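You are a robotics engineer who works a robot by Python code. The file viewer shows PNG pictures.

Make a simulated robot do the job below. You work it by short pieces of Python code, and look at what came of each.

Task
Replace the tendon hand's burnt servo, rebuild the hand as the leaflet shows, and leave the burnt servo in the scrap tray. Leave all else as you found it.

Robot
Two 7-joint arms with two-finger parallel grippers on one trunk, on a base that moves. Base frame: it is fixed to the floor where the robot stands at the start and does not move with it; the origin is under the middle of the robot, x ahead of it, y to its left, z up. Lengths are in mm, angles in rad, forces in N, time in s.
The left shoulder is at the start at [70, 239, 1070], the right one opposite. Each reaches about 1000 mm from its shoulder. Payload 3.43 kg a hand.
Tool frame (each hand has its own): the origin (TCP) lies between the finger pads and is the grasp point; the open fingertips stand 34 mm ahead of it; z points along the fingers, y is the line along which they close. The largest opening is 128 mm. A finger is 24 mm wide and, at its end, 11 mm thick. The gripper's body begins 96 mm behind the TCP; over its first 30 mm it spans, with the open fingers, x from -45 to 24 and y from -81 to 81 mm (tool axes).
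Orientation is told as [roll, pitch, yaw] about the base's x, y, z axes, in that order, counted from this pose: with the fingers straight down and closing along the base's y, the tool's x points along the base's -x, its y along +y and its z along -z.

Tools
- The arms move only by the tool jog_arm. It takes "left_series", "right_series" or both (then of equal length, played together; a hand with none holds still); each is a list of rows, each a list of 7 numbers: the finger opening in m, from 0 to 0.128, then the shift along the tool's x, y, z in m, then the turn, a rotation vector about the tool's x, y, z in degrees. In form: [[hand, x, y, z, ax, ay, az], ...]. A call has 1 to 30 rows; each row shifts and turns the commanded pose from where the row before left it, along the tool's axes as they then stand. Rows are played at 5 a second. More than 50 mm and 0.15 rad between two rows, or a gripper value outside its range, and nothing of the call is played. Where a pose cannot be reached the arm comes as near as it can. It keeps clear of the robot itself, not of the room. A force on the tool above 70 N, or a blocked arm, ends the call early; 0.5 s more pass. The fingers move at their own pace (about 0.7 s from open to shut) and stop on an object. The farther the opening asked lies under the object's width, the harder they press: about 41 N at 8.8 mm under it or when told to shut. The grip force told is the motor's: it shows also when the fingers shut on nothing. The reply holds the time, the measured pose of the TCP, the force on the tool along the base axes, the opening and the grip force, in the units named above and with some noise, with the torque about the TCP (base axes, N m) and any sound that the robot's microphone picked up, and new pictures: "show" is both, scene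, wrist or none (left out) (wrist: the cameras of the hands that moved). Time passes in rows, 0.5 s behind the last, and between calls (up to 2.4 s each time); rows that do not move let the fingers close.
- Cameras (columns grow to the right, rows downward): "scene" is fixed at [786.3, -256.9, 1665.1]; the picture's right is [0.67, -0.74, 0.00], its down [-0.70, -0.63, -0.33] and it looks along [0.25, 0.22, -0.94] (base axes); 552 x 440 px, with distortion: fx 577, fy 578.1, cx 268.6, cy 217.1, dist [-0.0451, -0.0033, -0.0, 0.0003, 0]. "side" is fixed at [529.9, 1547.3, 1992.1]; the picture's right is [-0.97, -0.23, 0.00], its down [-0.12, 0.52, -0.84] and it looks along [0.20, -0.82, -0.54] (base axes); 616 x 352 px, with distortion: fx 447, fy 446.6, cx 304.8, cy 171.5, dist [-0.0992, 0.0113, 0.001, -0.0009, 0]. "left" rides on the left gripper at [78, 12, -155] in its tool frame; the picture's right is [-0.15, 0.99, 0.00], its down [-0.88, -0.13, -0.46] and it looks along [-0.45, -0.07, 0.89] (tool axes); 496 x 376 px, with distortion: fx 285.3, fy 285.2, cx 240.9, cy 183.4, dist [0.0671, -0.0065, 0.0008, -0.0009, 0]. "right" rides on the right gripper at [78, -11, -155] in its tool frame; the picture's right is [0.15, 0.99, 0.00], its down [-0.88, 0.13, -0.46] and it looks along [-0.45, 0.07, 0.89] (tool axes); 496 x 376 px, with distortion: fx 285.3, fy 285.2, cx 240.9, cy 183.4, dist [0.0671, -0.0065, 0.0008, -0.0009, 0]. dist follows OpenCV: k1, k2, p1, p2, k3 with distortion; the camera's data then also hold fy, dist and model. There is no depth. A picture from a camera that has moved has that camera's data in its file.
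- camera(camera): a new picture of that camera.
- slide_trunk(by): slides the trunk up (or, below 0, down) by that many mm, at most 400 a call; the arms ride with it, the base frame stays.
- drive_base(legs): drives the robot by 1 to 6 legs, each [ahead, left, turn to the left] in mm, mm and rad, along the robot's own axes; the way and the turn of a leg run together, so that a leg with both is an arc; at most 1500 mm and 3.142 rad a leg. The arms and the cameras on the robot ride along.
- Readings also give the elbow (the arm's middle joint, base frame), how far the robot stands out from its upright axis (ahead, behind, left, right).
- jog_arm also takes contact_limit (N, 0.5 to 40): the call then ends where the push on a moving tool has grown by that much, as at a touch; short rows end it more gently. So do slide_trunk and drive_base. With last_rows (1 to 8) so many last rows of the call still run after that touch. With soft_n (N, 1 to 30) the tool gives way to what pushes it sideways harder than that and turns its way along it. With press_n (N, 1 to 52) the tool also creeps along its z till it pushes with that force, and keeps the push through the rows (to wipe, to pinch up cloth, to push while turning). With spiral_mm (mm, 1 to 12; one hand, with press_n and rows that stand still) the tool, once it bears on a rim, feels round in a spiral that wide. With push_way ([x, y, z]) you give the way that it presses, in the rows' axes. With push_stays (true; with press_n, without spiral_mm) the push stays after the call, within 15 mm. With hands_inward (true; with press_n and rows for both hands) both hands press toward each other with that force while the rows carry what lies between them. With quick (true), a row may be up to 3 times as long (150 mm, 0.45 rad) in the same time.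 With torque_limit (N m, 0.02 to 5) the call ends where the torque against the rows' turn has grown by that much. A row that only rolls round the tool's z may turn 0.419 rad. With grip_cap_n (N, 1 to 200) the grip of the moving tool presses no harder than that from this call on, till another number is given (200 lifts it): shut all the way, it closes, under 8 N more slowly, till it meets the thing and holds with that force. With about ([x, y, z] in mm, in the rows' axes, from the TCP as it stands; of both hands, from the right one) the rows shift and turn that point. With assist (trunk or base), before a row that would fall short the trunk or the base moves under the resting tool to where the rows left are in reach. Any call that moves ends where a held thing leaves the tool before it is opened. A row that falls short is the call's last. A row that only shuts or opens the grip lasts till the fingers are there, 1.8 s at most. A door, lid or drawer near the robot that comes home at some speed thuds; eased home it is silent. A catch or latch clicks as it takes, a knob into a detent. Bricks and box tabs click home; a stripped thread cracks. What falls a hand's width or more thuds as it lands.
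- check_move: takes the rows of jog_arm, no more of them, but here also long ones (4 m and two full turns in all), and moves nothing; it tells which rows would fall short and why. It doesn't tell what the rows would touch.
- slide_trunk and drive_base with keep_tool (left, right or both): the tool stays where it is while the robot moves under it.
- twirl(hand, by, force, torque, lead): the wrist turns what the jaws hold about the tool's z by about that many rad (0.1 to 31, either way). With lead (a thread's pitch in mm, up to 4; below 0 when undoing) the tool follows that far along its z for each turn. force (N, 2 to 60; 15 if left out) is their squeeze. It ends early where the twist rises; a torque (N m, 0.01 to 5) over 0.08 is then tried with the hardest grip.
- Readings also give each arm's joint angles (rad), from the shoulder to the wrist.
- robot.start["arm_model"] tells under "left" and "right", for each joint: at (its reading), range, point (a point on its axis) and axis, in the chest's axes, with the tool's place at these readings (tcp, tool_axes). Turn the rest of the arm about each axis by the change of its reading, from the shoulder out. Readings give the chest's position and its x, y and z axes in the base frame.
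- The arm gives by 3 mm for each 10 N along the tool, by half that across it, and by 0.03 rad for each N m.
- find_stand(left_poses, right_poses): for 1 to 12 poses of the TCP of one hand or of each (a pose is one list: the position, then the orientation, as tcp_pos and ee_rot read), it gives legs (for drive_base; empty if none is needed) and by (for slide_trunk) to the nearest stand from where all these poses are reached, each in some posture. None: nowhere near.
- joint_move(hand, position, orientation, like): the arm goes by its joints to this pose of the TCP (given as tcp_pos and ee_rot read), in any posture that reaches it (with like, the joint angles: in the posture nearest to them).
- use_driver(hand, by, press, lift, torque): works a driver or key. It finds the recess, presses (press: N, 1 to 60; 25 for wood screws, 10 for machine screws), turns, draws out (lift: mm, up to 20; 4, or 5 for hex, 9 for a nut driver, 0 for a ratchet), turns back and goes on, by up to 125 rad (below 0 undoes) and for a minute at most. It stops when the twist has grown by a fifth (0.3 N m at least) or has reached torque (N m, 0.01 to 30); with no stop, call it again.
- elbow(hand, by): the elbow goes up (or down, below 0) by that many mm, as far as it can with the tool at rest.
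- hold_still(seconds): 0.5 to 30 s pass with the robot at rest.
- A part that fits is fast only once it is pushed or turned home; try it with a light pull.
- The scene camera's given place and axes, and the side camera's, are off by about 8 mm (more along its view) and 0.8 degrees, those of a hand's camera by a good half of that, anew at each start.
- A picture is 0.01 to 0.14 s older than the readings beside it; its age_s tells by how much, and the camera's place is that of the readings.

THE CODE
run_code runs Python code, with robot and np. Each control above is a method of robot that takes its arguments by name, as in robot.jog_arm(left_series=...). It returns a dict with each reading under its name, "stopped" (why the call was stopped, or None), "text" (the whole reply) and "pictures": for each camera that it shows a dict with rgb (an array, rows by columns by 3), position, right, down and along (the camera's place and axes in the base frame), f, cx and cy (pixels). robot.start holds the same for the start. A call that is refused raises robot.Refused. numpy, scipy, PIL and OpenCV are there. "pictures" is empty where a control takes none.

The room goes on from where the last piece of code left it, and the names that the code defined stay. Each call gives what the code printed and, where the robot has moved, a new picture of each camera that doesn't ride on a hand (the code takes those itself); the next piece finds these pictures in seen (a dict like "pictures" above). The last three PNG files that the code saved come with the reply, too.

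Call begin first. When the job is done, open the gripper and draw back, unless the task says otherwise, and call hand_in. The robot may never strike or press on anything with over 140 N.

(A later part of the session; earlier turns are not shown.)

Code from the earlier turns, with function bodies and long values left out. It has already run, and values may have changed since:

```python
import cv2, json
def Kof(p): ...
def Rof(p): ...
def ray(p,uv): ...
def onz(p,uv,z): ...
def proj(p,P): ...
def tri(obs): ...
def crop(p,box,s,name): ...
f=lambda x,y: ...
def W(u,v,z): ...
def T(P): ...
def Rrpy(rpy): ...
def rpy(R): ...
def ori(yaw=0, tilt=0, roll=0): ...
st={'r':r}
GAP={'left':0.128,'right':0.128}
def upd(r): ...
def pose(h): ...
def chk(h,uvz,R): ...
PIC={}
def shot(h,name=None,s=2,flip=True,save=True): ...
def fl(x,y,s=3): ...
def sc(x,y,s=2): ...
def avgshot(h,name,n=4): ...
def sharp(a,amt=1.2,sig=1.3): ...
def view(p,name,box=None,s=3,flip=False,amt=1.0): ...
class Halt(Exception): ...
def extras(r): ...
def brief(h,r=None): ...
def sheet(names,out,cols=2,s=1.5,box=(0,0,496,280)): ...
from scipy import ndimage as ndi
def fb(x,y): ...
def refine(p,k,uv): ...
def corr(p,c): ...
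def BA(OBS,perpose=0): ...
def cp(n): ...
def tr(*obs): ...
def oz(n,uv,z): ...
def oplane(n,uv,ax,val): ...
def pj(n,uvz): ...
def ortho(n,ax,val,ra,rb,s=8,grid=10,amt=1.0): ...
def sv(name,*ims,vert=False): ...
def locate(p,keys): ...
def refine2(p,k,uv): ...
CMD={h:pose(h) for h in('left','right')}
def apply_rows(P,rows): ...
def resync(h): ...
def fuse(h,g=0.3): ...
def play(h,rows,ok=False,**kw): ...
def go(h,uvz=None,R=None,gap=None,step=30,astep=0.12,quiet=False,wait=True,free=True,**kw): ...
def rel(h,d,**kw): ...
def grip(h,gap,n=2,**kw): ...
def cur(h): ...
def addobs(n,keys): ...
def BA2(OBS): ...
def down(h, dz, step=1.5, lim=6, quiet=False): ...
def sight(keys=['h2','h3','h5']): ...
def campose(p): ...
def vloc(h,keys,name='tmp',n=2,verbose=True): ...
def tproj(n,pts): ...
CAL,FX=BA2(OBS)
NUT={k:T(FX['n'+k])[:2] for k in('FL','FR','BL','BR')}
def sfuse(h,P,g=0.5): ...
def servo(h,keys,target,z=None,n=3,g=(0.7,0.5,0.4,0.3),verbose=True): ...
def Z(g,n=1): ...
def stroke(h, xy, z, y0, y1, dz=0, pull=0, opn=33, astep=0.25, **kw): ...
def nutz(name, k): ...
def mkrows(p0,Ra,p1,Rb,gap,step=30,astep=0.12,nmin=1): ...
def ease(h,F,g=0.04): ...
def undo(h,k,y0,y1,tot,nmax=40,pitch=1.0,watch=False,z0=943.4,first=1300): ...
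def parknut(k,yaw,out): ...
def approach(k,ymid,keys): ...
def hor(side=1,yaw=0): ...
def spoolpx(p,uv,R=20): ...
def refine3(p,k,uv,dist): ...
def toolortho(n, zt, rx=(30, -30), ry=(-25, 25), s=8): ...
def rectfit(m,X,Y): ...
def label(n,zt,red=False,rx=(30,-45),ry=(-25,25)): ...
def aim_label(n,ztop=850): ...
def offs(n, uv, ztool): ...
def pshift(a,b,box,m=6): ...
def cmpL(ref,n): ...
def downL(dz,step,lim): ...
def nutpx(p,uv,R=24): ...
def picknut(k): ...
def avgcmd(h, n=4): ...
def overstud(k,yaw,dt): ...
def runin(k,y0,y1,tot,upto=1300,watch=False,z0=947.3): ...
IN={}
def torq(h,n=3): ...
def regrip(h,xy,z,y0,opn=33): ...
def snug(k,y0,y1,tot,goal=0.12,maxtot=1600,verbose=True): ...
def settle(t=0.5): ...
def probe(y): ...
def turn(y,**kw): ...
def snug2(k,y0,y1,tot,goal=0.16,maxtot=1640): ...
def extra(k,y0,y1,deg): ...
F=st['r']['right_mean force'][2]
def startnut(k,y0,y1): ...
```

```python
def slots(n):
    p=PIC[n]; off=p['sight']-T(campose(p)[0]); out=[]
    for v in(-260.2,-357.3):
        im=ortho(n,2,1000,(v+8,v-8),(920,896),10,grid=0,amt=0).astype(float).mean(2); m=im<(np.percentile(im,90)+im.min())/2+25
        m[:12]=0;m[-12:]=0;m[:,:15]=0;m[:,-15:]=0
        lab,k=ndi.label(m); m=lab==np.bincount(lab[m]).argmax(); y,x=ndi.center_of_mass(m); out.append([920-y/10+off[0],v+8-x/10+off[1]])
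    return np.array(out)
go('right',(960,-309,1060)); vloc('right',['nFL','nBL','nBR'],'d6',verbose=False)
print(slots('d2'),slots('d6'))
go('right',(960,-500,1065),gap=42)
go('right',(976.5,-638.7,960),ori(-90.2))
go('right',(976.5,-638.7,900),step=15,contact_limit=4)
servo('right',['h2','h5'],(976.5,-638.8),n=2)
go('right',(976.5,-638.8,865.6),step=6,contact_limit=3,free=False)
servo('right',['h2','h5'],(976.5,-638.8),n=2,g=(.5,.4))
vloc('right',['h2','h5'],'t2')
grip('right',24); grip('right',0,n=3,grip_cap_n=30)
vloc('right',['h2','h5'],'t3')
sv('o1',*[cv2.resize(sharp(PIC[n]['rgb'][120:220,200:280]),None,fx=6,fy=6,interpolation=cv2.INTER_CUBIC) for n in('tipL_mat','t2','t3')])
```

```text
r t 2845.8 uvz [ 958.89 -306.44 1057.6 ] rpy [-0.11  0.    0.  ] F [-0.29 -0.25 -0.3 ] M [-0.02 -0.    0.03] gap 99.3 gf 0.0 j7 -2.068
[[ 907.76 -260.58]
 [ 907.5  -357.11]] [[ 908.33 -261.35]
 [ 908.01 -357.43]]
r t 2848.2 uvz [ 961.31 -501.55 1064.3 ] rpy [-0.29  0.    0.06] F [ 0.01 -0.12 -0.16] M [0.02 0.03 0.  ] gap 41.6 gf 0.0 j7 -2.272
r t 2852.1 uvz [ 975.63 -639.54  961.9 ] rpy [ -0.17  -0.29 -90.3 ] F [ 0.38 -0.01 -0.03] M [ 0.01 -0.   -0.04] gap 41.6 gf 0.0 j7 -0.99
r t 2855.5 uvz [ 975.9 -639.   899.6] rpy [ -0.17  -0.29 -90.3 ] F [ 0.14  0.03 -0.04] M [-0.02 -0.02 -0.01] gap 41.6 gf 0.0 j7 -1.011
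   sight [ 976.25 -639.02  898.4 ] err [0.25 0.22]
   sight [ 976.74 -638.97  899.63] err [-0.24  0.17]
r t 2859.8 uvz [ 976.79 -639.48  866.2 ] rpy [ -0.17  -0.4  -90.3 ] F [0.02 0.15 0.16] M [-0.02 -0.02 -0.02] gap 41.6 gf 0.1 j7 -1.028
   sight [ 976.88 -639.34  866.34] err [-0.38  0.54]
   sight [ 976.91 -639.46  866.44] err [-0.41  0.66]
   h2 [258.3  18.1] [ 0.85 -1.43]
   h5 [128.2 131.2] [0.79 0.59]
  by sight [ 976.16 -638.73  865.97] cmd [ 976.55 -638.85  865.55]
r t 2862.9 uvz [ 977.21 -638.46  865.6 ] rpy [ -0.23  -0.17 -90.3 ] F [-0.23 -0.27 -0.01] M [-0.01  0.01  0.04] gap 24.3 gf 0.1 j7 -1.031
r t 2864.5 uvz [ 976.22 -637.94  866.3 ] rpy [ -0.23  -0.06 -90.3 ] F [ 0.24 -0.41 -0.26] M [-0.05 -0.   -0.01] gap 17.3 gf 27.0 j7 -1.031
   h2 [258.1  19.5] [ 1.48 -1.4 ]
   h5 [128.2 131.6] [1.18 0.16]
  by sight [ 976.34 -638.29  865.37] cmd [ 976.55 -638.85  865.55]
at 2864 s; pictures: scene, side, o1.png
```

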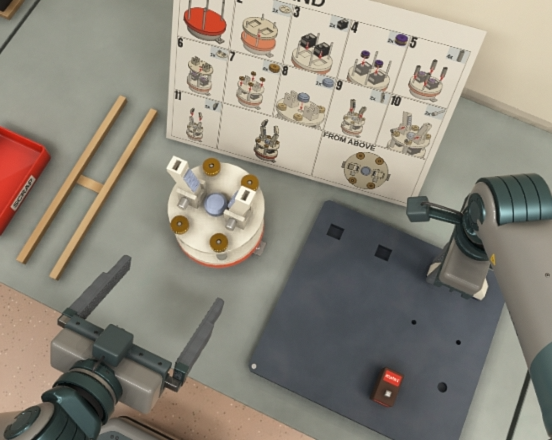

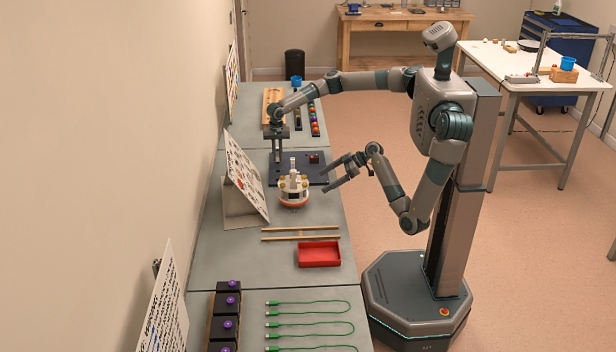

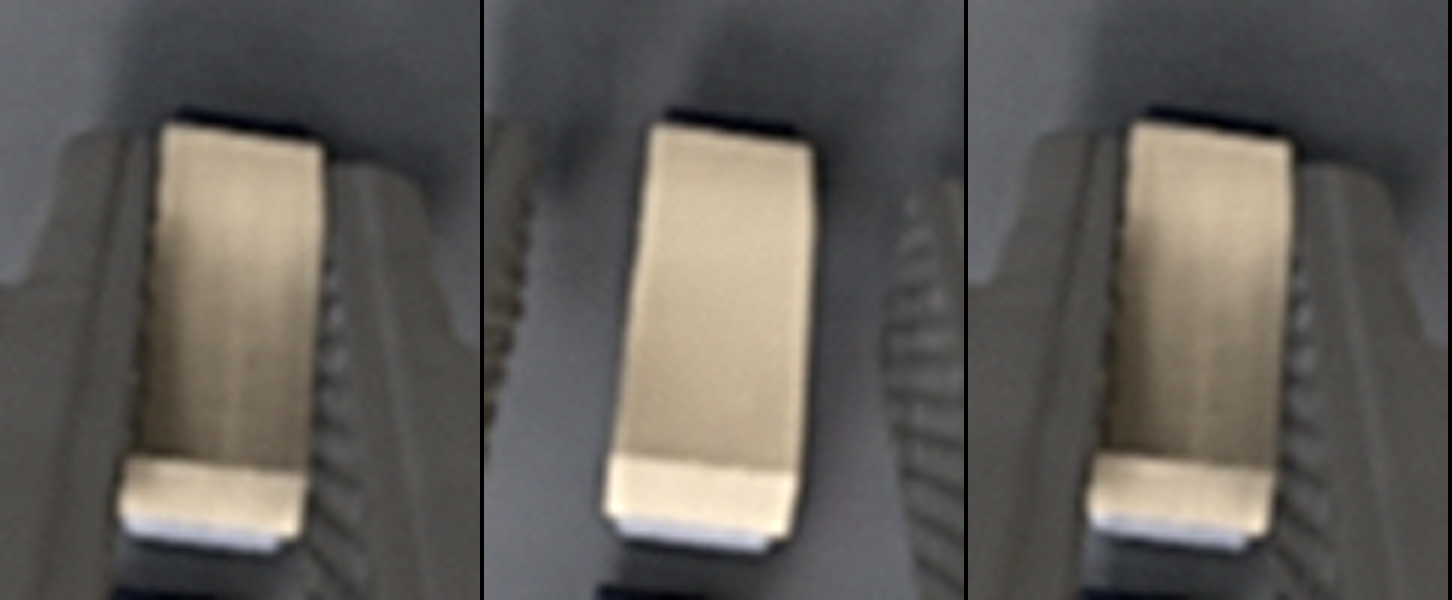

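```python
rel('right',(0,0,20),step=4,contact_limit=6)
go('right',(960,-600,1115),step=25)
go('left',(785,-235,1020),ori(-30,55))
tg=(908.1,-264.7)
go('right',(*tg,1115))
servo('right',['nFL','nBL'],tg,n=2)
go('right',(*tg,1066),step=7,contact_limit=3,free=False)
servo('right',['nFL','nBL'],tg,n=3,g=(.6,.4,.3))
vloc('right',['nFL','nBL'],'t2'); avgshot('left','t1')
ok=down('right',11,step=1.1,lim=3); print(ok)
avgshot('left','t3')
sv('o1',ortho('t1',0,908,(-235,-285),(1040,985),10),ortho('t3',0,908,(-235,-285),(1040,985),10))
```

```text
r t 2866.5 uvz [ 976.53 -638.98  886.9 ] rpy [ -0.23  -0.06 -90.3 ] F [-0.09  0.16 -0.18] M [-0.01  0.    0.02] gap 17.3 gf 27.4 j7 -1.023
r t 2869.6 uvz [ 960.01 -601.16 1116.  ] rpy [ -0.11   0.06 -90.24] F [ 0.19  0.15 -0.26] M [0.   0.04 0.  ] gap 17.3 gf 26.9 j7 -0.867
l t 2871.6 uvz [ 784.82 -234.57 1020.5 ] rpy [ -0.06 -55.18 -29.85] F [0.2  0.19 0.11] M [0.01 0.04 0.02] gap 127.8 gf 0.1 j7 0.475
r t 2875.9 uvz [ 907.48 -263.67 1115.1 ] rpy [  0.11  -0.06 -90.3 ] F [-0.08  0.11 -0.78] M [-0.02  0.03  0.  ] gap 17.3 gf 27.6 j7 -0.316
   sight [ 907.88 -263.44 1113.42] err [ 0.22 -1.26]
   sight [ 907.54 -264.44 1115.94] err [ 0.56 -0.26]
r t 2880.9 uvz [ 907.93 -265.27 1067.  ] rpy [  0.11  -0.06 -90.3 ] F [-0.21 -0.04 -0.23] M [ 0.01 -0.02 -0.01] gap 17.3 gf 27.2 j7 -0.314
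   sight [ 907.91 -264.05 1067.14] err [ 0.19 -0.65]
   sight [ 908.87 -264.68 1067.27] err [-0.77 -0.02]
   sight [ 907.77 -264.62 1065.57] err [ 0.33 -0.08]
   nFL [191.5 124.8] [-0.77  0.71]
   nBL [281.3 137.6] [-0.92  0.81]
  by sight [ 907.86 -264.86 1066.63] cmd [ 908.1  -264.67 1066.02]
r t 2885.6 uvz [ 908.29 -265.8  1064.3 ] rpy [  0.11  -0.06 -90.3 ] F [ 0.03 -0.12  0.11] M [-0.   -0.01  0.  ] gap 17.3 gf 27.0 j7 -0.312
r t 2886.5 uvz [ 907.7  -266.03 1064.2 ] rpy [  0.11  -0.06 -90.3 ] F [ 0.18 -0.19  0.11] M [ 0.02 -0.02 -0.03] gap 17.3 gf 27.2 j7 -0.311
r t 2887.5 uvz [ 907.37 -265.41 1063.1 ] rpy [  0.11  -0.17 -90.3 ] F [ 0.46 -0.17 -0.1 ] M [-0.04  0.01  0.02] gap 17.3 gf 26.8 j7 -0.312
r t 2888.4 uvz [ 907.34 -265.5  1062.3 ] rpy [  0.11  -0.06 -90.3 ] F [-0.08 -0.26 -0.75] M [-0.   -0.01 -0.01] gap 17.3 gf 27.0 j7 -0.312
r t 2889.4 uvz [ 908.85 -265.34 1061.2 ] rpy [  0.11  -0.06 -90.3 ] F [0.27 0.21 0.99] M [ 0.01 -0.01 -0.01] gap 17.3 gf 26.7 j7 -0.312
r t 2890.3 uvz [ 909.   -265.18 1061.  ] rpy [  0.11  -0.06 -90.3 ] F [0.02 0.14 2.01] M [0.   0.04 0.01] gap 17.3 gf 27.3 j7 -0.314
r t 2891.2 uvz [ 906.83 -265.45 1059.6 ] rpy [  0.11  -0.06 -90.3 ] F [0.02 0.04 2.33] M [ 0.02 -0.02  0.05] gap 17.3 gf 26.7 j7 -0.314
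r t 2892.0 uvz [ 907.77 -263.75 1059.5 ] rpy [  0.23  -0.06 -90.3 ] F [0.23 0.07 3.8 ] M [ 0.02 -0.04  0.01] gap 17.3 gf 27.6 j7 -0.312
False
at 2892 s; pictures: scene, side, o1.png
```

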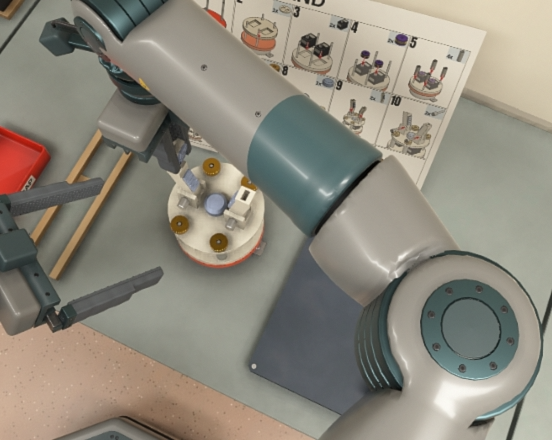

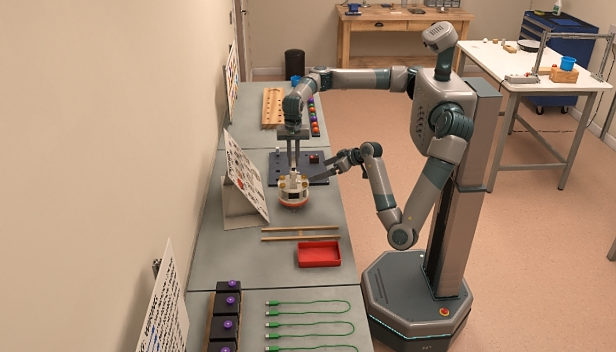

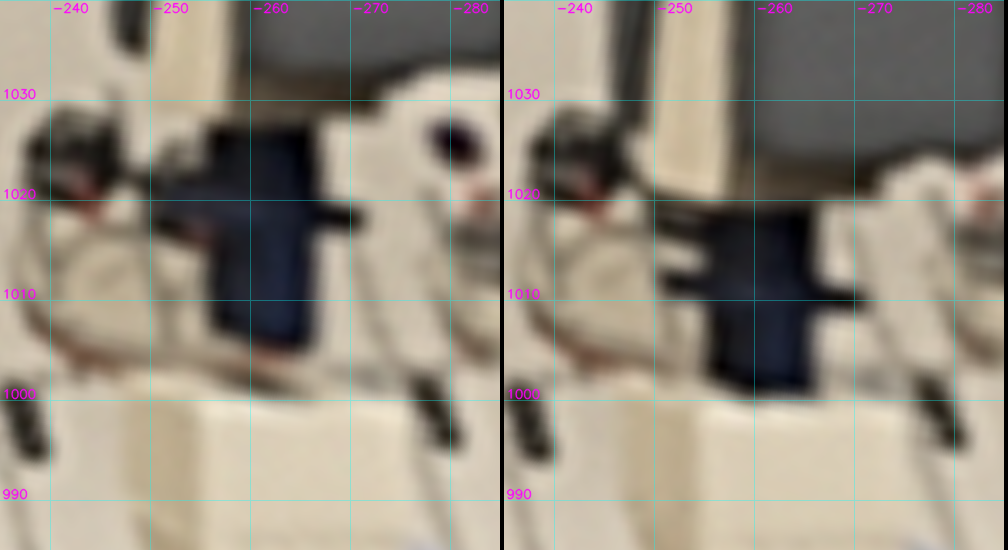

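```python
ok=down('right',15,step=1.0,lim=17); print(ok)
avgshot('left','t3'); vloc('right',['nFL','nBL'],'t2')
sv('o1',ortho('t3',0,908,(-235,-285),(1040,985),10))
```

```text
r t 2893.2 uvz [ 908.65 -266.33 1056.2 ] rpy [  0.11  -0.06 -90.3 ] F [0.32 0.12 2.56] M [ 0.02 -0.04 -0.02] gap 17.3 gf 26.8 j7 -0.314
r t 2894.1 uvz [ 909.03 -266.13 1055.9 ] rpy [  0.23  -0.06 -90.3 ] F [0.66 0.23 3.99] M [ 0.05 -0.03  0.  ] gap 17.3 gf 28.1 j7 -0.314
r t 2894.9 uvz [ 908.52 -266.08 1055.8 ] rpy [  0.23  -0.06 -90.3 ] F [0.31 0.7  4.29] M [ 0.03 -0.05  0.  ] gap 17.3 gf 27.5 j7 -0.312
r t 2896.2 uvz [ 907.02 -264.15 1056.5 ] rpy [  0.34   0.11 -90.18] F [0.24 0.09 6.18] M [ 0.04 -0.05  0.01] gap 17.3 gf 27.1 j7 -0.312
r t 2897.0 uvz [ 906.99 -264.25 1056.5 ] rpy [  0.34   0.11 -90.18] F [0.39 0.26 6.69] M [ 0.02 -0.03 -0.02] gap 17.3 gf 26.7 j7 -0.312
r t 2897.8 uvz [ 907.03 -264.47 1056.1 ] rpy [  0.34   0.11 -90.18] F [1.02 0.32 7.53] M [ 0.04 -0.07  0.  ] gap 17.3 gf 27.2 j7 -0.312
r t 2898.6 uvz [ 906.96 -264.34 1056.1 ] rpy [  0.34   0.11 -90.18] F [0.43 0.15 8.09] M [ 0.06 -0.03  0.04] gap 17.3 gf 27.2 j7 -0.312
r t 2899.6 uvz [ 908.14 -263.24 1055.1 ] rpy [  0.4    0.23 -90.3 ] F [ 0.97  0.3  10.78] M [ 0.02 -0.04  0.  ] gap 17.3 gf 26.9 j7 -0.312
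r t 2900.5 uvz [ 908.09 -265.11 1053.3 ] rpy [  0.4    0.23 -90.3 ] F [ 0.81  0.25 11.92] M [ 0.09 -0.03 -0.01] gap 17.3 gf 27.1 j7 -0.314
r t 2901.7 uvz [ 906.64 -264.35 1051.4 ] rpy [  0.4    0.23 -90.3 ] F [1.42 0.51 8.9 ] M [ 0.07 -0.05 -0.03] gap 17.3 gf 26.7 j7 -0.311
EXTRA {'heard': 'snap'}
r t 2902.6 uvz [ 907.   -264.56 1050.9 ] rpy [  0.29   0.17 -90.3 ] F [0.66 0.41 9.3 ] M [ 0.03 -0.08  0.02] gap 17.3 gf 27.2 j7 -0.312
r t 2903.7 uvz [ 909.29 -265.27 1049.1 ] rpy [  0.29   0.17 -90.3 ] F [ 0.89  0.09 10.01] M [ 0.05  0.   -0.01] gap 17.3 gf 27.6 j7 -0.314
r t 2904.5 uvz [ 909.25 -265.05 1049.1 ] rpy [  0.29   0.11 -90.3 ] F [ 0.87 -0.   11.61] M [ 0.01 -0.03 -0.03] gap 17.3 gf 27.1 j7 -0.314
r t 2905.4 uvz [ 909.45 -265.11 1049.  ] rpy [  0.29   0.17 -90.3 ] F [ 0.57 -0.05 13.8 ] M [0.03 0.   0.  ] gap 17.3 gf 27.1 j7 -0.316
r t 2906.3 uvz [ 909.37 -264.66 1049.  ] rpy [  0.4    0.11 -90.24] F [ 1.16 -0.21 15.89] M [-0.01  0.02 -0.02] gap 17.3 gf 26.6 j7 -0.316
True
   nFL [188.1 130.6] [-0.76 -0.9 ]
   nBL [282.3 143.7] [-0.62 -0.9 ]
  by sight [ 907.87 -264.   1049.31] cmd [ 908.09 -264.7  1042.22]
at 2906 s; pictures: scene, side, o1.png
```

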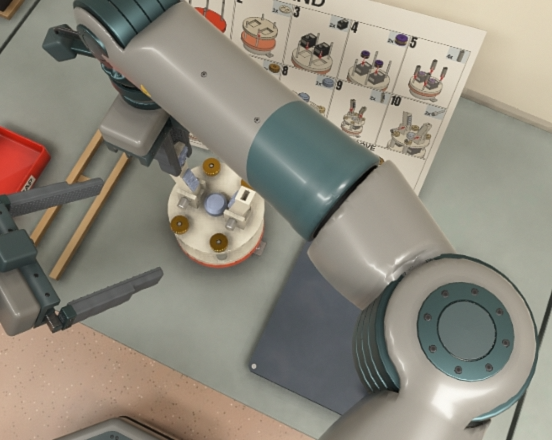

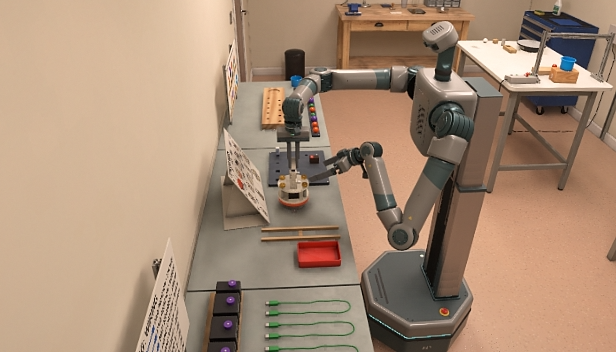

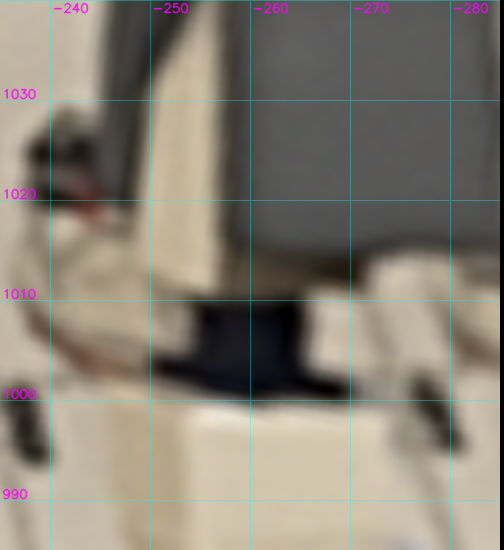

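```python
def release_tip():
    for i in range(12):
        rel('right',(0,0,1.2),quiet=True); F=st['r']['right_mean force'][2]
        if F<-2: break
    brief('right'); rel('right',(0,0,-1.2))
    grip('right',24); grip('right',42)
    go('right',(*cur('right')[:2],1120),step=12)
release_tip()
go('right',(960,-600,1120))
tg=(976.3,-701.7)
go('right',(*tg,960),ori(-90.2))
go('right',(*tg,905),step=15,contact_limit=4)
servo('right',['h3','h5'],tg,n=2)
go('right',(*tg,865.8),step=6,contact_limit=3,free=False)
servo('right',['h3','h5'],tg,n=2,g=(.5,.4))
vloc('right',['h3','h5'],'t2')
grip('right',24); grip('right',0,n=3)
vloc('right',['h3','h5'],'t3')
sv('o1',*[cv2.resize(sharp(PIC[n]['rgb'][120:220,200:280]),None,fx=5,fy=5,interpolation=cv2.INTER_CUBIC) for n in('tipR_in','tipR_mat','t2','t3')])
print(vloc.__name__, pshift('tipR_mat','t3',(222,140,258,185)),pshift('tipR_in','t3',(226,150,254,182)))
p=PIC['tipR_in']; q=cp(p)
ds=[]
for k in('nFR','nBR'):
    uv=tuple(proj(q,FX[k])[0])
    for i in range(3): uv=refine3(p,k,uv,np.dot(FX[k]-q['position'],q['along']))
    ds.append(T(FX[k]-onz(q,uv,FX[k][2])))
print('original pick pose by sight',T(campose(p)[0])+np.mean(ds,0))
```

```text
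r t 2914.1 uvz [ 907.24 -265.47 1050.9 ] rpy [  0.11  -0.06 -90.3 ] F [ 0.51 -0.42 -3.89] M [-0.01 -0.01 -0.01] gap 17.3 gf 27.3 j7 -0.311
r t 2914.9 uvz [ 906.82 -265.14 1050.8 ] rpy [  0.23  -0.11 -90.3 ] F [ 0.8  -0.6  -3.41] M [-0.06 -0.12 -0.01] gap 17.3 gf 27.2 j7 -0.307
r t 2916.2 uvz [ 907.87 -265.14 1052.3 ] rpy [  0.17  -0.11 -90.3 ] F [-0.02 -0.26  0.16] M [ 0.02  0.   -0.02] gap 24.3 gf 0.0 j7 -0.311
r t 2917.5 uvz [ 907.87 -265.14 1052.3 ] rpy [  0.06  -0.11 -90.24] F [-0.09 -0.15  0.19] M [-0.01 -0.02  0.02] gap 42.0 gf 0.2 j7 -0.311
r t 2919.8 uvz [ 907.63 -265.91 1120.2 ] rpy [  0.17  -0.11 -90.24] F [-0.19 -0.11 -0.07] M [-0.02 -0.02 -0.01] gap 42.0 gf 0.0 j7 -0.316
r t 2923.3 uvz [ 959.53 -599.65 1120.2 ] rpy [  0.    0.  -90.3] F [-0.19 -0.24  0.21] M [0.   0.01 0.  ] gap 42.0 gf 0.1 j7 -0.869
r t 2925.8 uvz [ 977.37 -703.68  958.6 ] rpy [  0.    0.  -90.3] F [0.03 0.17 0.08] M [ 0.04 -0.   -0.01] gap 42.0 gf 0.0 j7 -1.133
r t 2929.7 uvz [ 976.57 -699.46  904.7 ] rpy [  0.    0.  -90.3] F [ 0.44  0.19 -0.35] M [-0.02  0.02  0.01] gap 42.0 gf 0.1 j7 -1.143
   sight [ 976.04 -699.97  904.54] err [ 0.26 -1.73]
   sight [ 976.54 -701.26  905.22] err [-0.24 -0.44]
r t 2934.1 uvz [ 976.47 -702.88  866.9 ] rpy [  0.    0.  -90.3] F [-0.26 -0.14 -0.25] M [0.   0.01 0.01] gap 42.0 gf 0.0 j7 -1.173
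   sight [ 976.67 -702.24  865.99] err [-0.37  0.54]
   sight [ 976.62 -702.29  865.99] err [-0.32  0.59]
   h3 [251.6  51.7] [ 1.07 -0.06]
   h5 [121.   28.6] [0.7 0. ]
  by sight [ 976.86 -701.62  865.26] cmd [ 976.34 -701.67  865.77]
r t 2937.4 uvz [ 977.02 -702.11  867.2 ] rpy [ -0.11   0.11 -90.3 ] F [-0.34 -0.31 -0.05] M [-0.02  0.01 -0.03] gap 24.0 gf 0.0 j7 -1.175
r t 2938.9 uvz [ 976.33 -699.91  867.1 ] rpy [ -0.17   0.23 -90.18] F [-0.72 -0.12  1.19] M [-0.04  0.02  0.03] gap 17.3 gf 24.3 j7 -1.18
   h3 [251.5  51.6] [0.66 0.62]
   h5 [121.2  28.5] [1.07 0.72]
  by sight [ 977.43 -701.76  867.33] cmd [ 976.34 -701.67  865.77]
vloc [-0.09  0.3   0.99] [0.59 0.63 0.94]
original pick pose by sight [ 906.45 -354.29 1050.98]
at 2939 s; pictures: scene, side, o1.png
```

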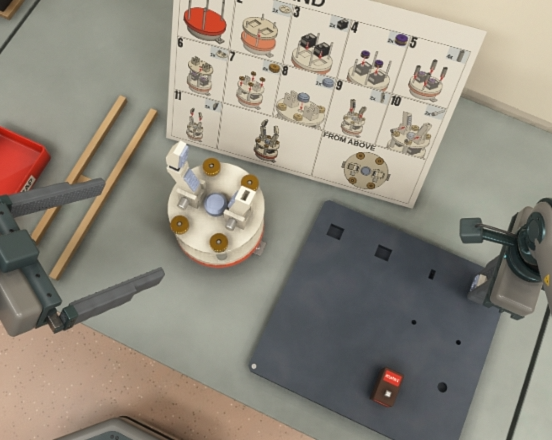

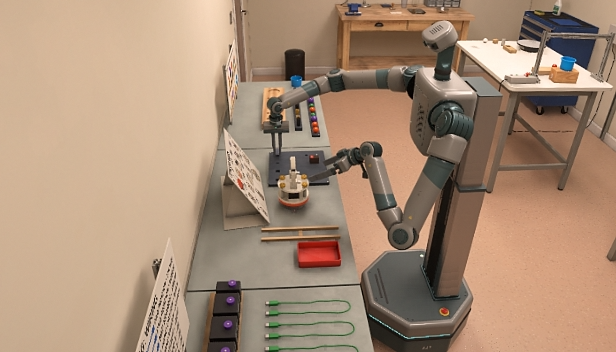

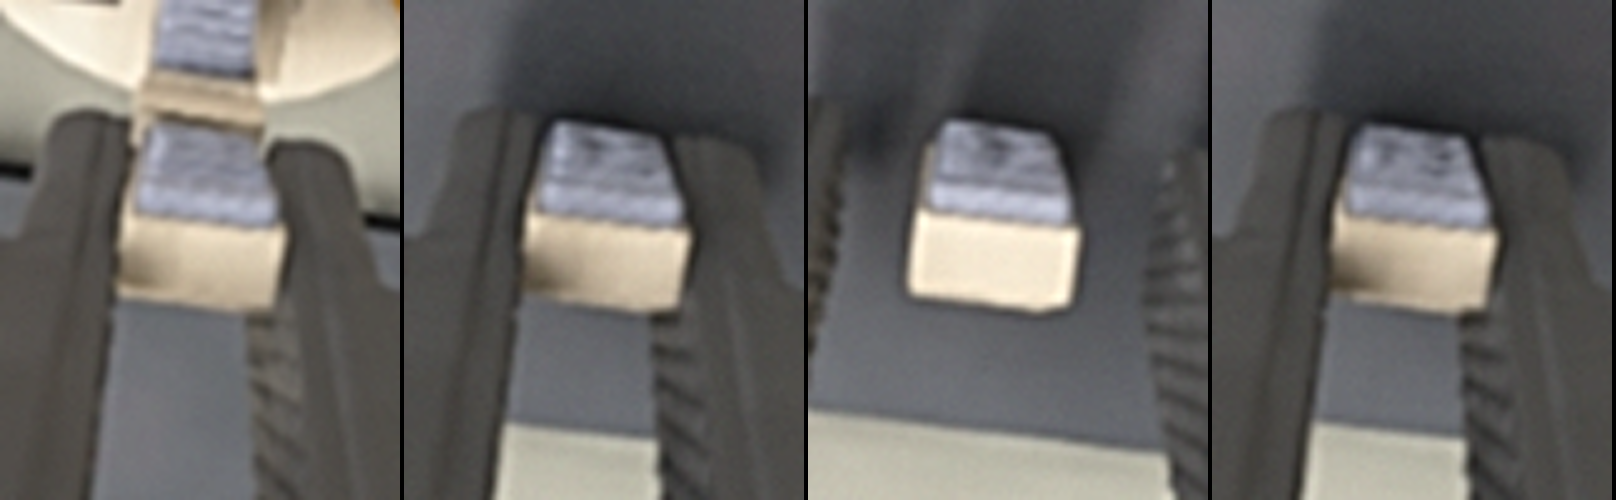

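```python
rel('right',(0,0,20),step=4,contact_limit=6)
go('right',(960,-640,1125),step=25)
tg=(907.4,-354.2)
go('right',(*tg,1125))
servo('right',['nFR','nBR'],tg,n=2)
go('right',(*tg,1066),step=7,contact_limit=3,free=False)
servo('right',['nFR','nBR'],tg,n=3,g=(.6,.4,.3))
vloc('right',['nFR','nBR'],'t2'); avgshot('left','t1')
ok=down('right',11,step=1.1,lim=3); print(ok)
avgshot('left','t3')
sv('o1',ortho('t1',0,908,(-332,-382),(1040,985),10),ortho('t3',0,908,(-332,-382),(1040,985),10))
```

```text
r t 2940.9 uvz [ 974.92 -701.78  885.9 ] rpy [ -0.17   0.17 -90.13] F [ 0.07 -0.31  0.28] M [-0.01  0.    0.02] gap 17.3 gf 24.4 j7 -1.162
r t 2944.0 uvz [ 959.44 -641.16 1126.2 ] rpy [ -0.17   0.17 -90.13] F [-0.1   0.28 -0.37] M [ 0.    0.01 -0.03] gap 17.3 gf 24.1 j7 -0.949
r t 2947.7 uvz [ 907.33 -353.06 1123.  ] rpy [ -0.17   0.17 -90.13] F [-0.04  0.05 -0.11] M [ 0.02 -0.02 -0.01] gap 17.3 gf 24.7 j7 -0.372
   sight [ 906.8  -353.55 1122.46] err [ 0.6  -0.65]
   sight [ 907.14 -353.31 1124.65] err [ 0.26 -0.89]
r t 2952.8 uvz [ 906.7  -356.11 1065.7 ] rpy [ -0.23   0.23 -90.18] F [-0.38 -0.04  0.1 ] M [ 0.    0.   -0.01] gap 17.3 gf 24.5 j7 -0.372
   sight [ 906.91 -355.07 1066.91] err [0.49 0.87]
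   sight [ 906.92 -355.05 1067.11] err [0.48 0.85]
   sight [ 906.94 -355.05 1067.02] err [0.46 0.85]
   nFR [194.5  96.5] [0.72 1.69]
   nBR [288.5 110.8] [0.75 1.6 ]
  by sight [ 907.21 -354.4  1065.84] cmd [ 907.37 -354.23 1065.94]
r t 2956.2 uvz [ 906.94 -356.71 1065.2 ] rpy [ -0.23   0.23 -90.13] F [-0.28  0.15 -0.03] M [ 0.02 -0.01 -0.03] gap 17.3 gf 25.0 j7 -0.374
r t 2957.1 uvz [ 906.61 -354.72 1064.5 ] rpy [ -0.23   0.23 -90.13] F [ 0.3   0.59 -0.59] M [-0.04 -0.02 -0.01] gap 17.3 gf 24.5 j7 -0.372
r t 2958.1 uvz [ 907.88 -355.01 1062.5 ] rpy [ -0.23   0.23 -90.13] F [-0.33  0.13  0.1 ] M [-0.02 -0.03 -0.01] gap 17.3 gf 24.7 j7 -0.374
r t 2959.1 uvz [ 907.35 -354.01 1062.1 ] rpy [ -0.23   0.23 -90.13] F [ 0.21 -0.15 -0.05] M [ 0.01  0.02 -0.04] gap 17.3 gf 24.3 j7 -0.374
r t 2960.1 uvz [ 907.02 -354.74 1062.2 ] rpy [ -0.29   0.   -90.36] F [ 0.12 -0.43  1.74] M [-0.08 -0.01 -0.01] gap 17.3 gf 24.8 j7 -0.372
r t 2960.8 uvz [ 907.22 -355.12 1062.  ] rpy [ -0.17   0.17 -90.18] F [ 0.42 -0.5   2.08] M [-0.01  0.01  0.  ] gap 17.3 gf 24.8 j7 -0.374
r t 2961.7 uvz [ 907.04 -354.33 1059.6 ] rpy [ -0.17   0.11 -90.18] F [ 0.55 -0.5   2.52] M [-0.05 -0.05  0.03] gap 17.3 gf 24.9 j7 -0.374
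r t 2962.6 uvz [ 908.61 -355.02 1059.8 ] rpy [ -0.17  -0.06 -90.24] F [ 0.42 -0.67  3.88] M [-0.05 -0.02  0.02] gap 17.3 gf 24.6 j7 -0.374
False
at 2963 s; pictures: scene, side, o1.png
```

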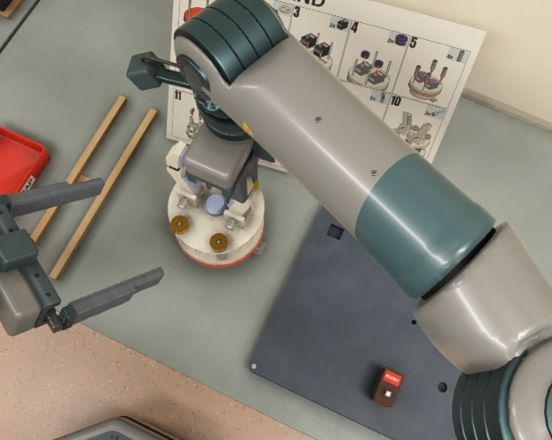

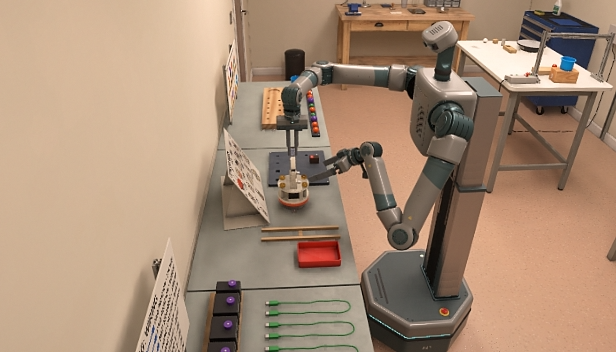

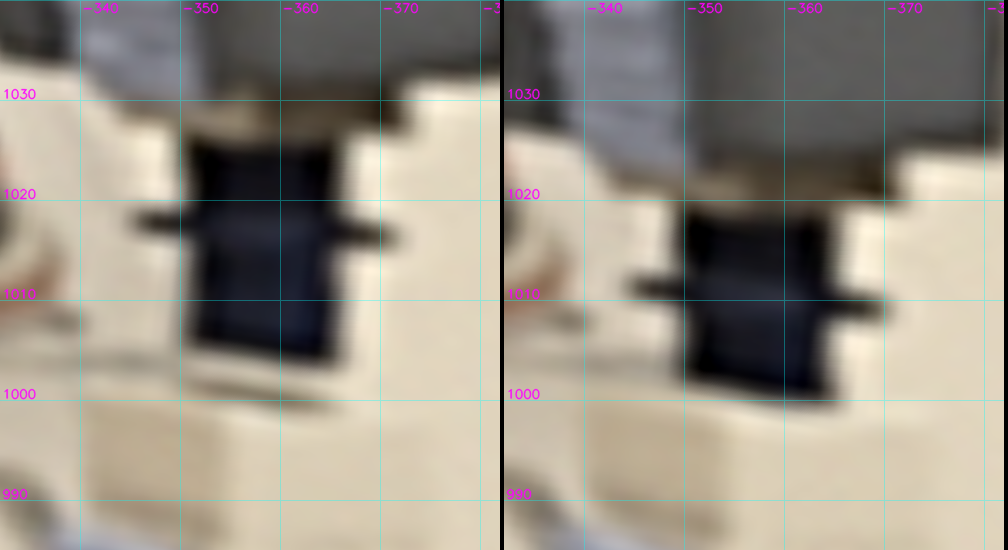

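```python
ok=down('right',15,step=1.0,lim=16); print(ok)
avgshot('left','t3'); vloc('right',['nFR','nBR'],'t2')
sv('o1',ortho('t3',0,908,(-232,-382),(1065,980),7))
```

```text
r t 2963.6 uvz [ 906.76 -354.24 1057.6 ] rpy [ -0.11   0.   -90.18] F [ 0.13 -0.16  3.1 ] M [-0.07  0.01  0.02] gap 17.3 gf 24.6 j7 -0.372
r t 2964.5 uvz [ 907.26 -355.34 1058.  ] rpy [  0.     0.   -90.18] F [ 0.46 -0.38  4.14] M [-0.06 -0.06  0.01] gap 17.3 gf 25.1 j7 -0.374
r t 2965.4 uvz [ 907.04 -355.69 1056.3 ] rpy [  0.     0.   -90.18] F [ 0.58 -0.23  5.19] M [-0.01 -0.05 -0.01] gap 17.3 gf 24.9 j7 -0.374
r t 2966.2 uvz [ 909.05 -354.95 1056.8 ] rpy [  0.     0.06 -90.3 ] F [0.69 0.05 5.87] M [-0.01 -0.04  0.  ] gap 17.3 gf 24.8 j7 -0.374
r t 2967.0 uvz [ 907.61 -354.19 1055.8 ] rpy [ -0.11   0.06 -90.18] F [-0.48 -0.49  7.6 ] M [-0.07  0.03  0.01] gap 17.3 gf 24.4 j7 -0.377
r t 2968.2 uvz [ 907.42 -354.13 1055.3 ] rpy [  0.     0.06 -90.18] F [-0.27 -0.83  9.12] M [-0.08  0.01 -0.03] gap 17.3 gf 24.4 j7 -0.377
r t 2969.1 uvz [ 908.56 -355.53 1056.2 ] rpy [  0.     0.   -90.36] F [-0.62 -1.07  9.81] M [-0.11  0.04 -0.01] gap 17.3 gf 25.0 j7 -0.377
r t 2970.1 uvz [ 908.71 -355.37 1055.7 ] rpy [  0.06  -0.11 -90.13] F [-0.24 -1.68 11.47] M [-0.11  0.02 -0.01] gap 17.3 gf 24.6 j7 -0.377
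r t 2970.9 uvz [ 908.93 -353.97 1054.2 ] rpy [ -0.06  -0.11 -90.13] F [-0.39 -1.67 10.99] M [-0.13  0.07 -0.02] gap 17.3 gf 24.7 j7 -0.377
EXTRA {'heard': 'snap'}
r t 2972.1 uvz [ 909.17 -354.57 1050.4 ] rpy [  0.     0.   -90.36] F [ 0.31 -1.65  8.57] M [-0.12 -0.01  0.01] gap 17.3 gf 24.3 j7 -0.375
r t 2973.1 uvz [ 908.7  -354.74 1050.3 ] rpy [  0.11   0.   -90.36] F [ 0.31 -1.05 10.45] M [-0.11 -0.05 -0.02] gap 17.3 gf 24.1 j7 -0.374
r t 2973.9 uvz [ 907.75 -354.76 1051.1 ] rpy [  0.23   0.11 -90.24] F [ 0.21 -0.74 12.65] M [-0.06 -0.03  0.04] gap 17.3 gf 24.5 j7 -0.374
r t 2974.7 uvz [ 907.75 -354.76 1051.1 ] rpy [  0.23   0.11 -90.24] F [ 0.81 -1.32 12.75] M [-0.11 -0.04  0.03] gap 17.3 gf 24.3 j7 -0.374
r t 2975.5 uvz [ 907.56 -354.7  1051.1 ] rpy [  0.23   0.11 -90.24] F [ 1.16 -1.38 14.54] M [-0.11 -0.05 -0.05] gap 17.3 gf 24.6 j7 -0.372
r t 2976.5 uvz [ 908.03 -354.53 1051.  ] rpy [  0.11   0.   -90.24] F [ 0.18 -2.28 18.61] M [-0.14  0.04  0.01] gap 17.3 gf 24.7 j7 -0.377
False
   nFR [190.4  99.3] [0.8  1.52]
   nBR [289.1 114.1] [1.2  1.52]
  by sight [ 908.14 -354.45 1049.42] cmd [ 907.33 -354.19 1042.14]
at 2977 s; pictures: scene, side, o1.png
```

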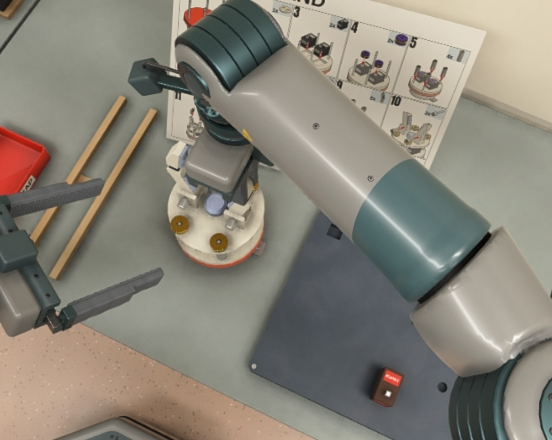

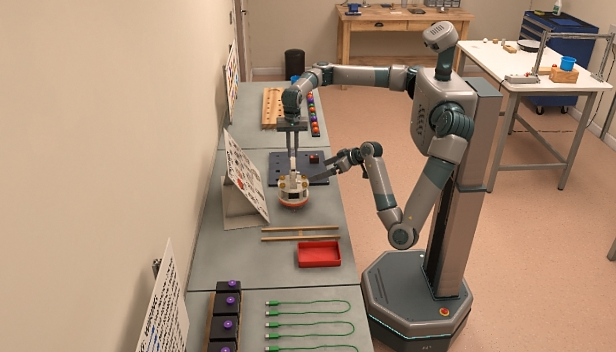

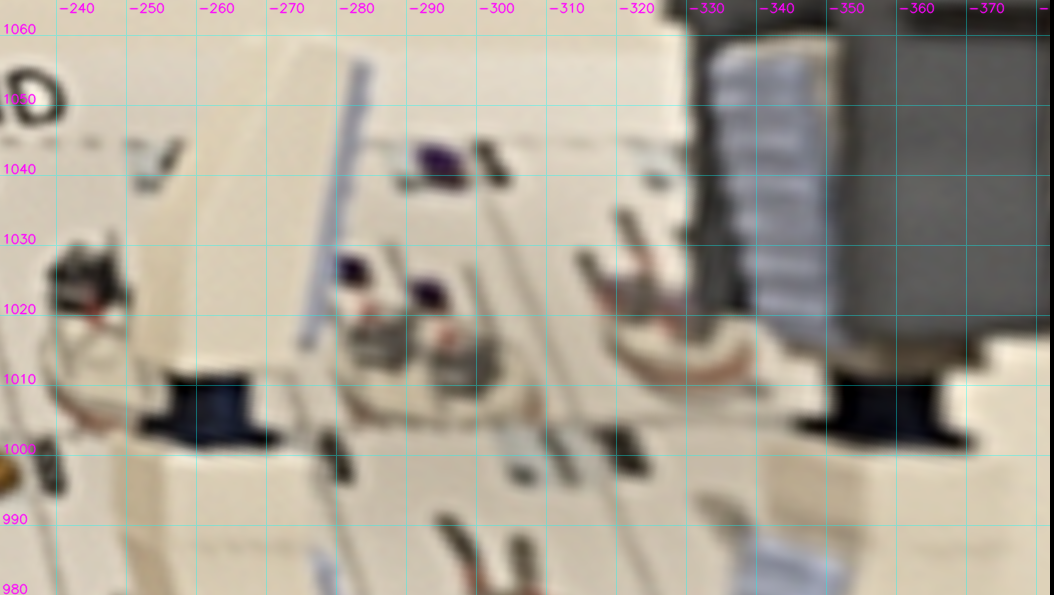

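```python
release_tip()
go('right',(850,-560,1120))
go('left',(770,-290,1055),ori(0,58),ok=True)
avgshot('left','z1')
sv('o1',ortho('b3',0,898,(-235,-385),(1070,890),5),ortho('z1',0,898,(-235,-385),(1070,890),5))
go('left',(790,-250,1120),ori(0,25))
go('left',(830,60,1080),ori(0,0))
avgshot('left','tray')
sv('o2',ortho('tray',2,800,(200,-120),(940,680),3,grid=20))
```

```text
r t 2984.7 uvz [ 906.61 -353.36 1051.2 ] rpy [ -0.17   0.23 -90.18] F [ 1.08 -0.15 -2.17] M [ 0.   -0.06  0.  ] gap 17.3 gf 24.7 j7 -0.372
r t 2985.7 uvz [ 906.9  -353.77 1051.  ] rpy [ -0.29   0.11 -90.18] F [-0.3  -0.18 -0.53] M [-0.   -0.01  0.01] gap 17.3 gf 24.5 j7 -0.375
r t 2987.0 uvz [ 908.39 -353.7  1052.3 ] rpy [ -0.29   0.11 -90.18] F [ 0.27  0.18 -0.18] M [ 0.   -0.03  0.  ] gap 24.4 gf 0.0 j7 -0.377
r t 2988.3 uvz [ 907.95 -353.77 1052.3 ] rpy [ -0.34   0.23 -90.36] F [ 0.06 -0.1  -0.11] M [-0.02 -0.04  0.  ] gap 42.3 gf 0.1 j7 -0.375
r t 2990.5 uvz [ 907.53 -356.16 1119.9 ] rpy [ -0.23   0.17 -90.18] F [-0.16 -0.32 -0.04] M [ 0.02  0.   -0.01] gap 42.3 gf 0.1 j7 -0.377
r t 2993.3 uvz [ 849.34 -560.58 1121.1 ] rpy [  0.     0.   -90.24] F [ 0.45 -0.39 -0.23] M [-0.03  0.05 -0.02] gap 42.3 gf 0.1 j7 -0.539
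l t 2995.4 uvz [ 769.97 -290.06 1053.9 ] rpy [ -0.46 -58.1    0.11] F [0.14 0.09 0.31] M [0.01 0.02 0.01] gap 127.8 gf 0.0 j7 0.562
EXTRA {'left hand out of reach, approached as far as the arm can': "row 1 (row 1: the arm would meet the robot's body; short by 7.0 mm and 0.052 rad)"}
STOPPED None
l t 2996.7 uvz [ 772.38 -284.94 1062.4 ] rpy [  0.   -54.66  -0.17] F [-0.01 -0.29 -0.06] M [0.02 0.   0.  ] gap 127.8 gf 0.2 j7 0.466
Traceback (most recent call last):
  File "code96", line 7, in <module>
    go('left',(790,-250,1120),ori(0,25))
    ~~^^^^^^^^^^^^^^^^^^^^^^^^^^^^^^^^^^
  File "code20", line 28, in go
    r=play(h,mkrows(p0,Ra,p1,Rb,GAP[h] if gap is None else gap/1000,step,astep),**kw)
  File "code20", line 23, in play
    if not ok: brief(h); raise Halt()
                         ^^^^^^^^^^^^
Halt
at 2997 s; pictures: scene, side, o1.png
```

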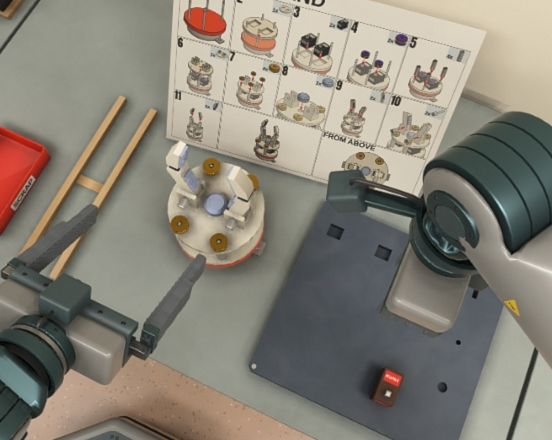

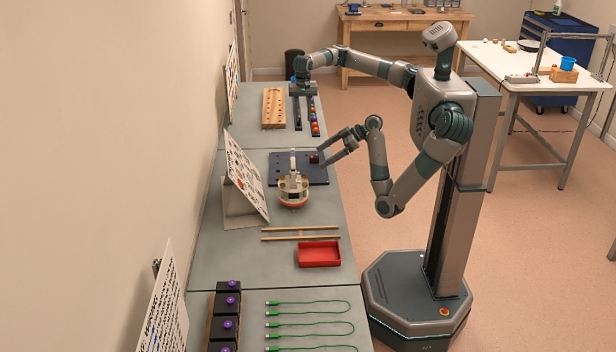

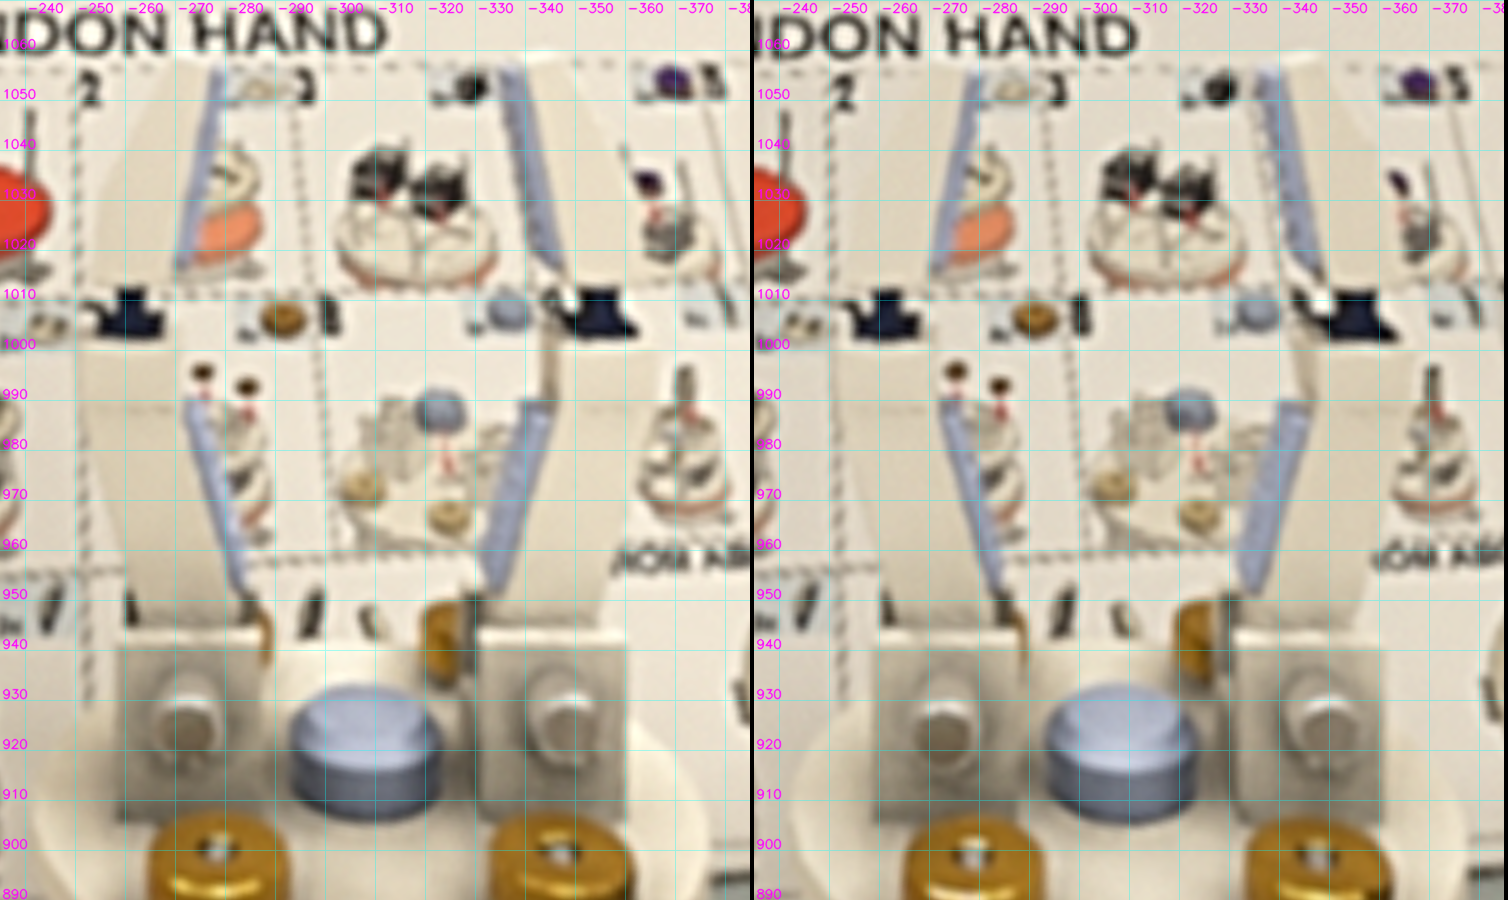

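```python
print(st['r']['left_joint angles'],T(st['r']['left_elbow']))
def chkpath(h,pts):
    P=CMD[h]; rows=[]
    for t,R in pts:
        rr=mkrows(P[0],P[1],W(*t),R,GAP[h],step=60,astep=0.2); rows+=rr; P=apply_rows(P,rr)
    print(len(rows),robot.check_move(**{h+'_series':rows})['text'])
chkpath('left',[((790,-150,1060),ori(0,55)),((830,60,1080),ori(0,50))])
chkpath('left',[((790,-150,1060),ori(-30,55)),((830,60,1080),ori(-30,30)),((830,60,1080),ori(0,0))])
chkpath('left',[((790,-150,1060),ori(0,55)),((830,100,1080),ori(0,50)),((830,100,1080),ori(0,0))])
```

```text
[0.38, -0.127, -0.85, 2.409, -0.555, -2.014, 0.466] [ 517.88 -125.49  908.9 ]
7 left hand would fall short: row 2, 3, 4, 5, 6, 7 (row 2: joint 4 at its end (1 is at the shoulder); short by 12.0 mm and 0.0 rad; another posture of the arm reaches the last pose; with assist the robot looks for a place from which the rows are in reach)
11 left hand would fall short: row 1, 2, 3, 4, 5, 6, 7 (row 1: joint 4 at its end (1 is at the shoulder); short by 3.0 mm and 0.017 rad; another posture of the arm reaches the last pose; with assist the robot looks for a place from which the rows are in reach)
13 left hand would fall short: row 2, 3, 4, 5, 6, 7, 8, 9, 10, 11, 12, 13 (row 2: joint 4 at its end (1 is at the shoulder); short by 12.0 mm and 0.0 rad; another posture of the arm reaches the last pose; with assist the robot looks for a place from which the rows are in reach)
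at 2997 s; pictures: scene, side
```

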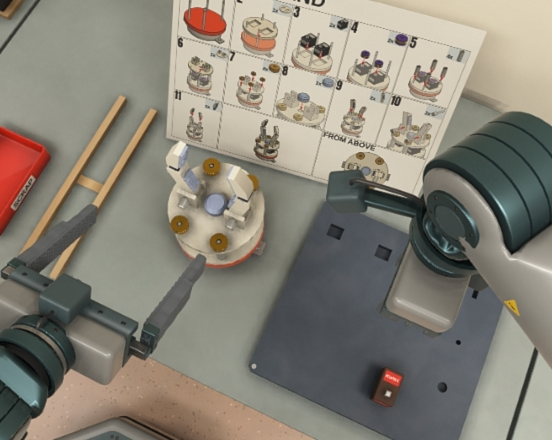

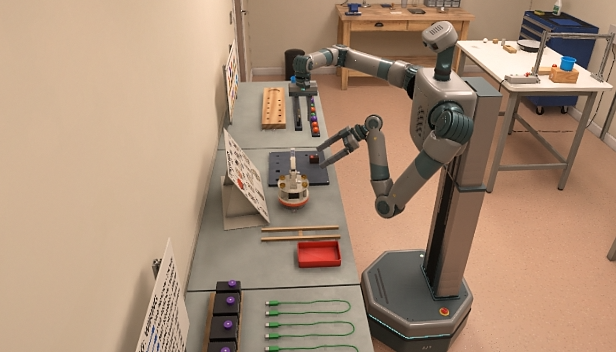

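```python
r=upd(robot.elbow(hand='left',by=260)); print(r['stopped'],extras(r),T(r['left_elbow']),r['left_joint angles']); settle(); resync('left'); brief('left')
chkpath('left',[((790,-250,1120),ori(0,25)),((830,60,1080),ori(0,0))])
```

```text
None {'left hand out of reach, approached as far as the arm can': 'row 1'} [ 517.88 -125.49  908.9 ] [0.38, -0.126, -0.85, 2.409, -0.553, -2.014, 0.466]
l t 2997.7 uvz [ 772.41 -284.84 1062.4 ] rpy [  0.   -54.66  -0.17] F [ 0.08 -0.02  0.08] M [-0.   -0.01 -0.01] gap 127.8 gf 0.0 j7 0.466
9 left hand would fall short: row 1, 2, 3, 4, 5, 6, 7, 8, 9 (row 1: the arm would meet the robot's body; short by 23.0 mm and 0.175 rad; another posture of the arm reaches the last pose; with assist the robot looks for a place from which the rows are in reach)
at 2998 s; pictures: scene, side
```

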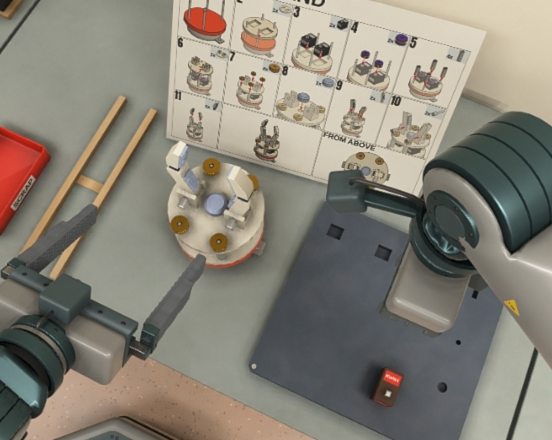

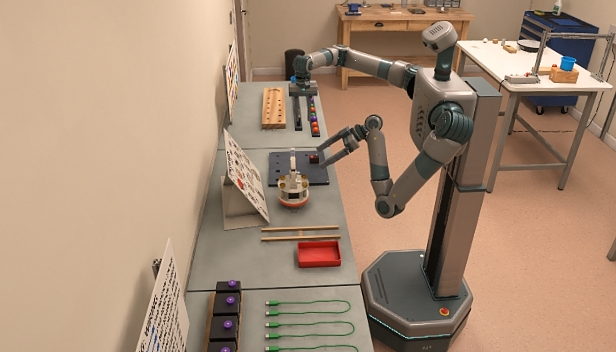

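```python
chkpath('left',[((785,-235,1020),ori(-30,55)),((840,-140,1020),ori(-60,45)),((880,-100,1020),ori(-90,40))])
chkpath('left',[((785,-235,1020),ori(-30,55)),((840,-140,1020),ori(-60,45)),((880,-100,1020),ori(-90,40)),((880,0,1080),ori(-90,0)),((830,80,1080),ori(-90,0))])
```

```text
9 every row is in reach
15 every row is in reach
at 2998 s; pictures: scene, side
```

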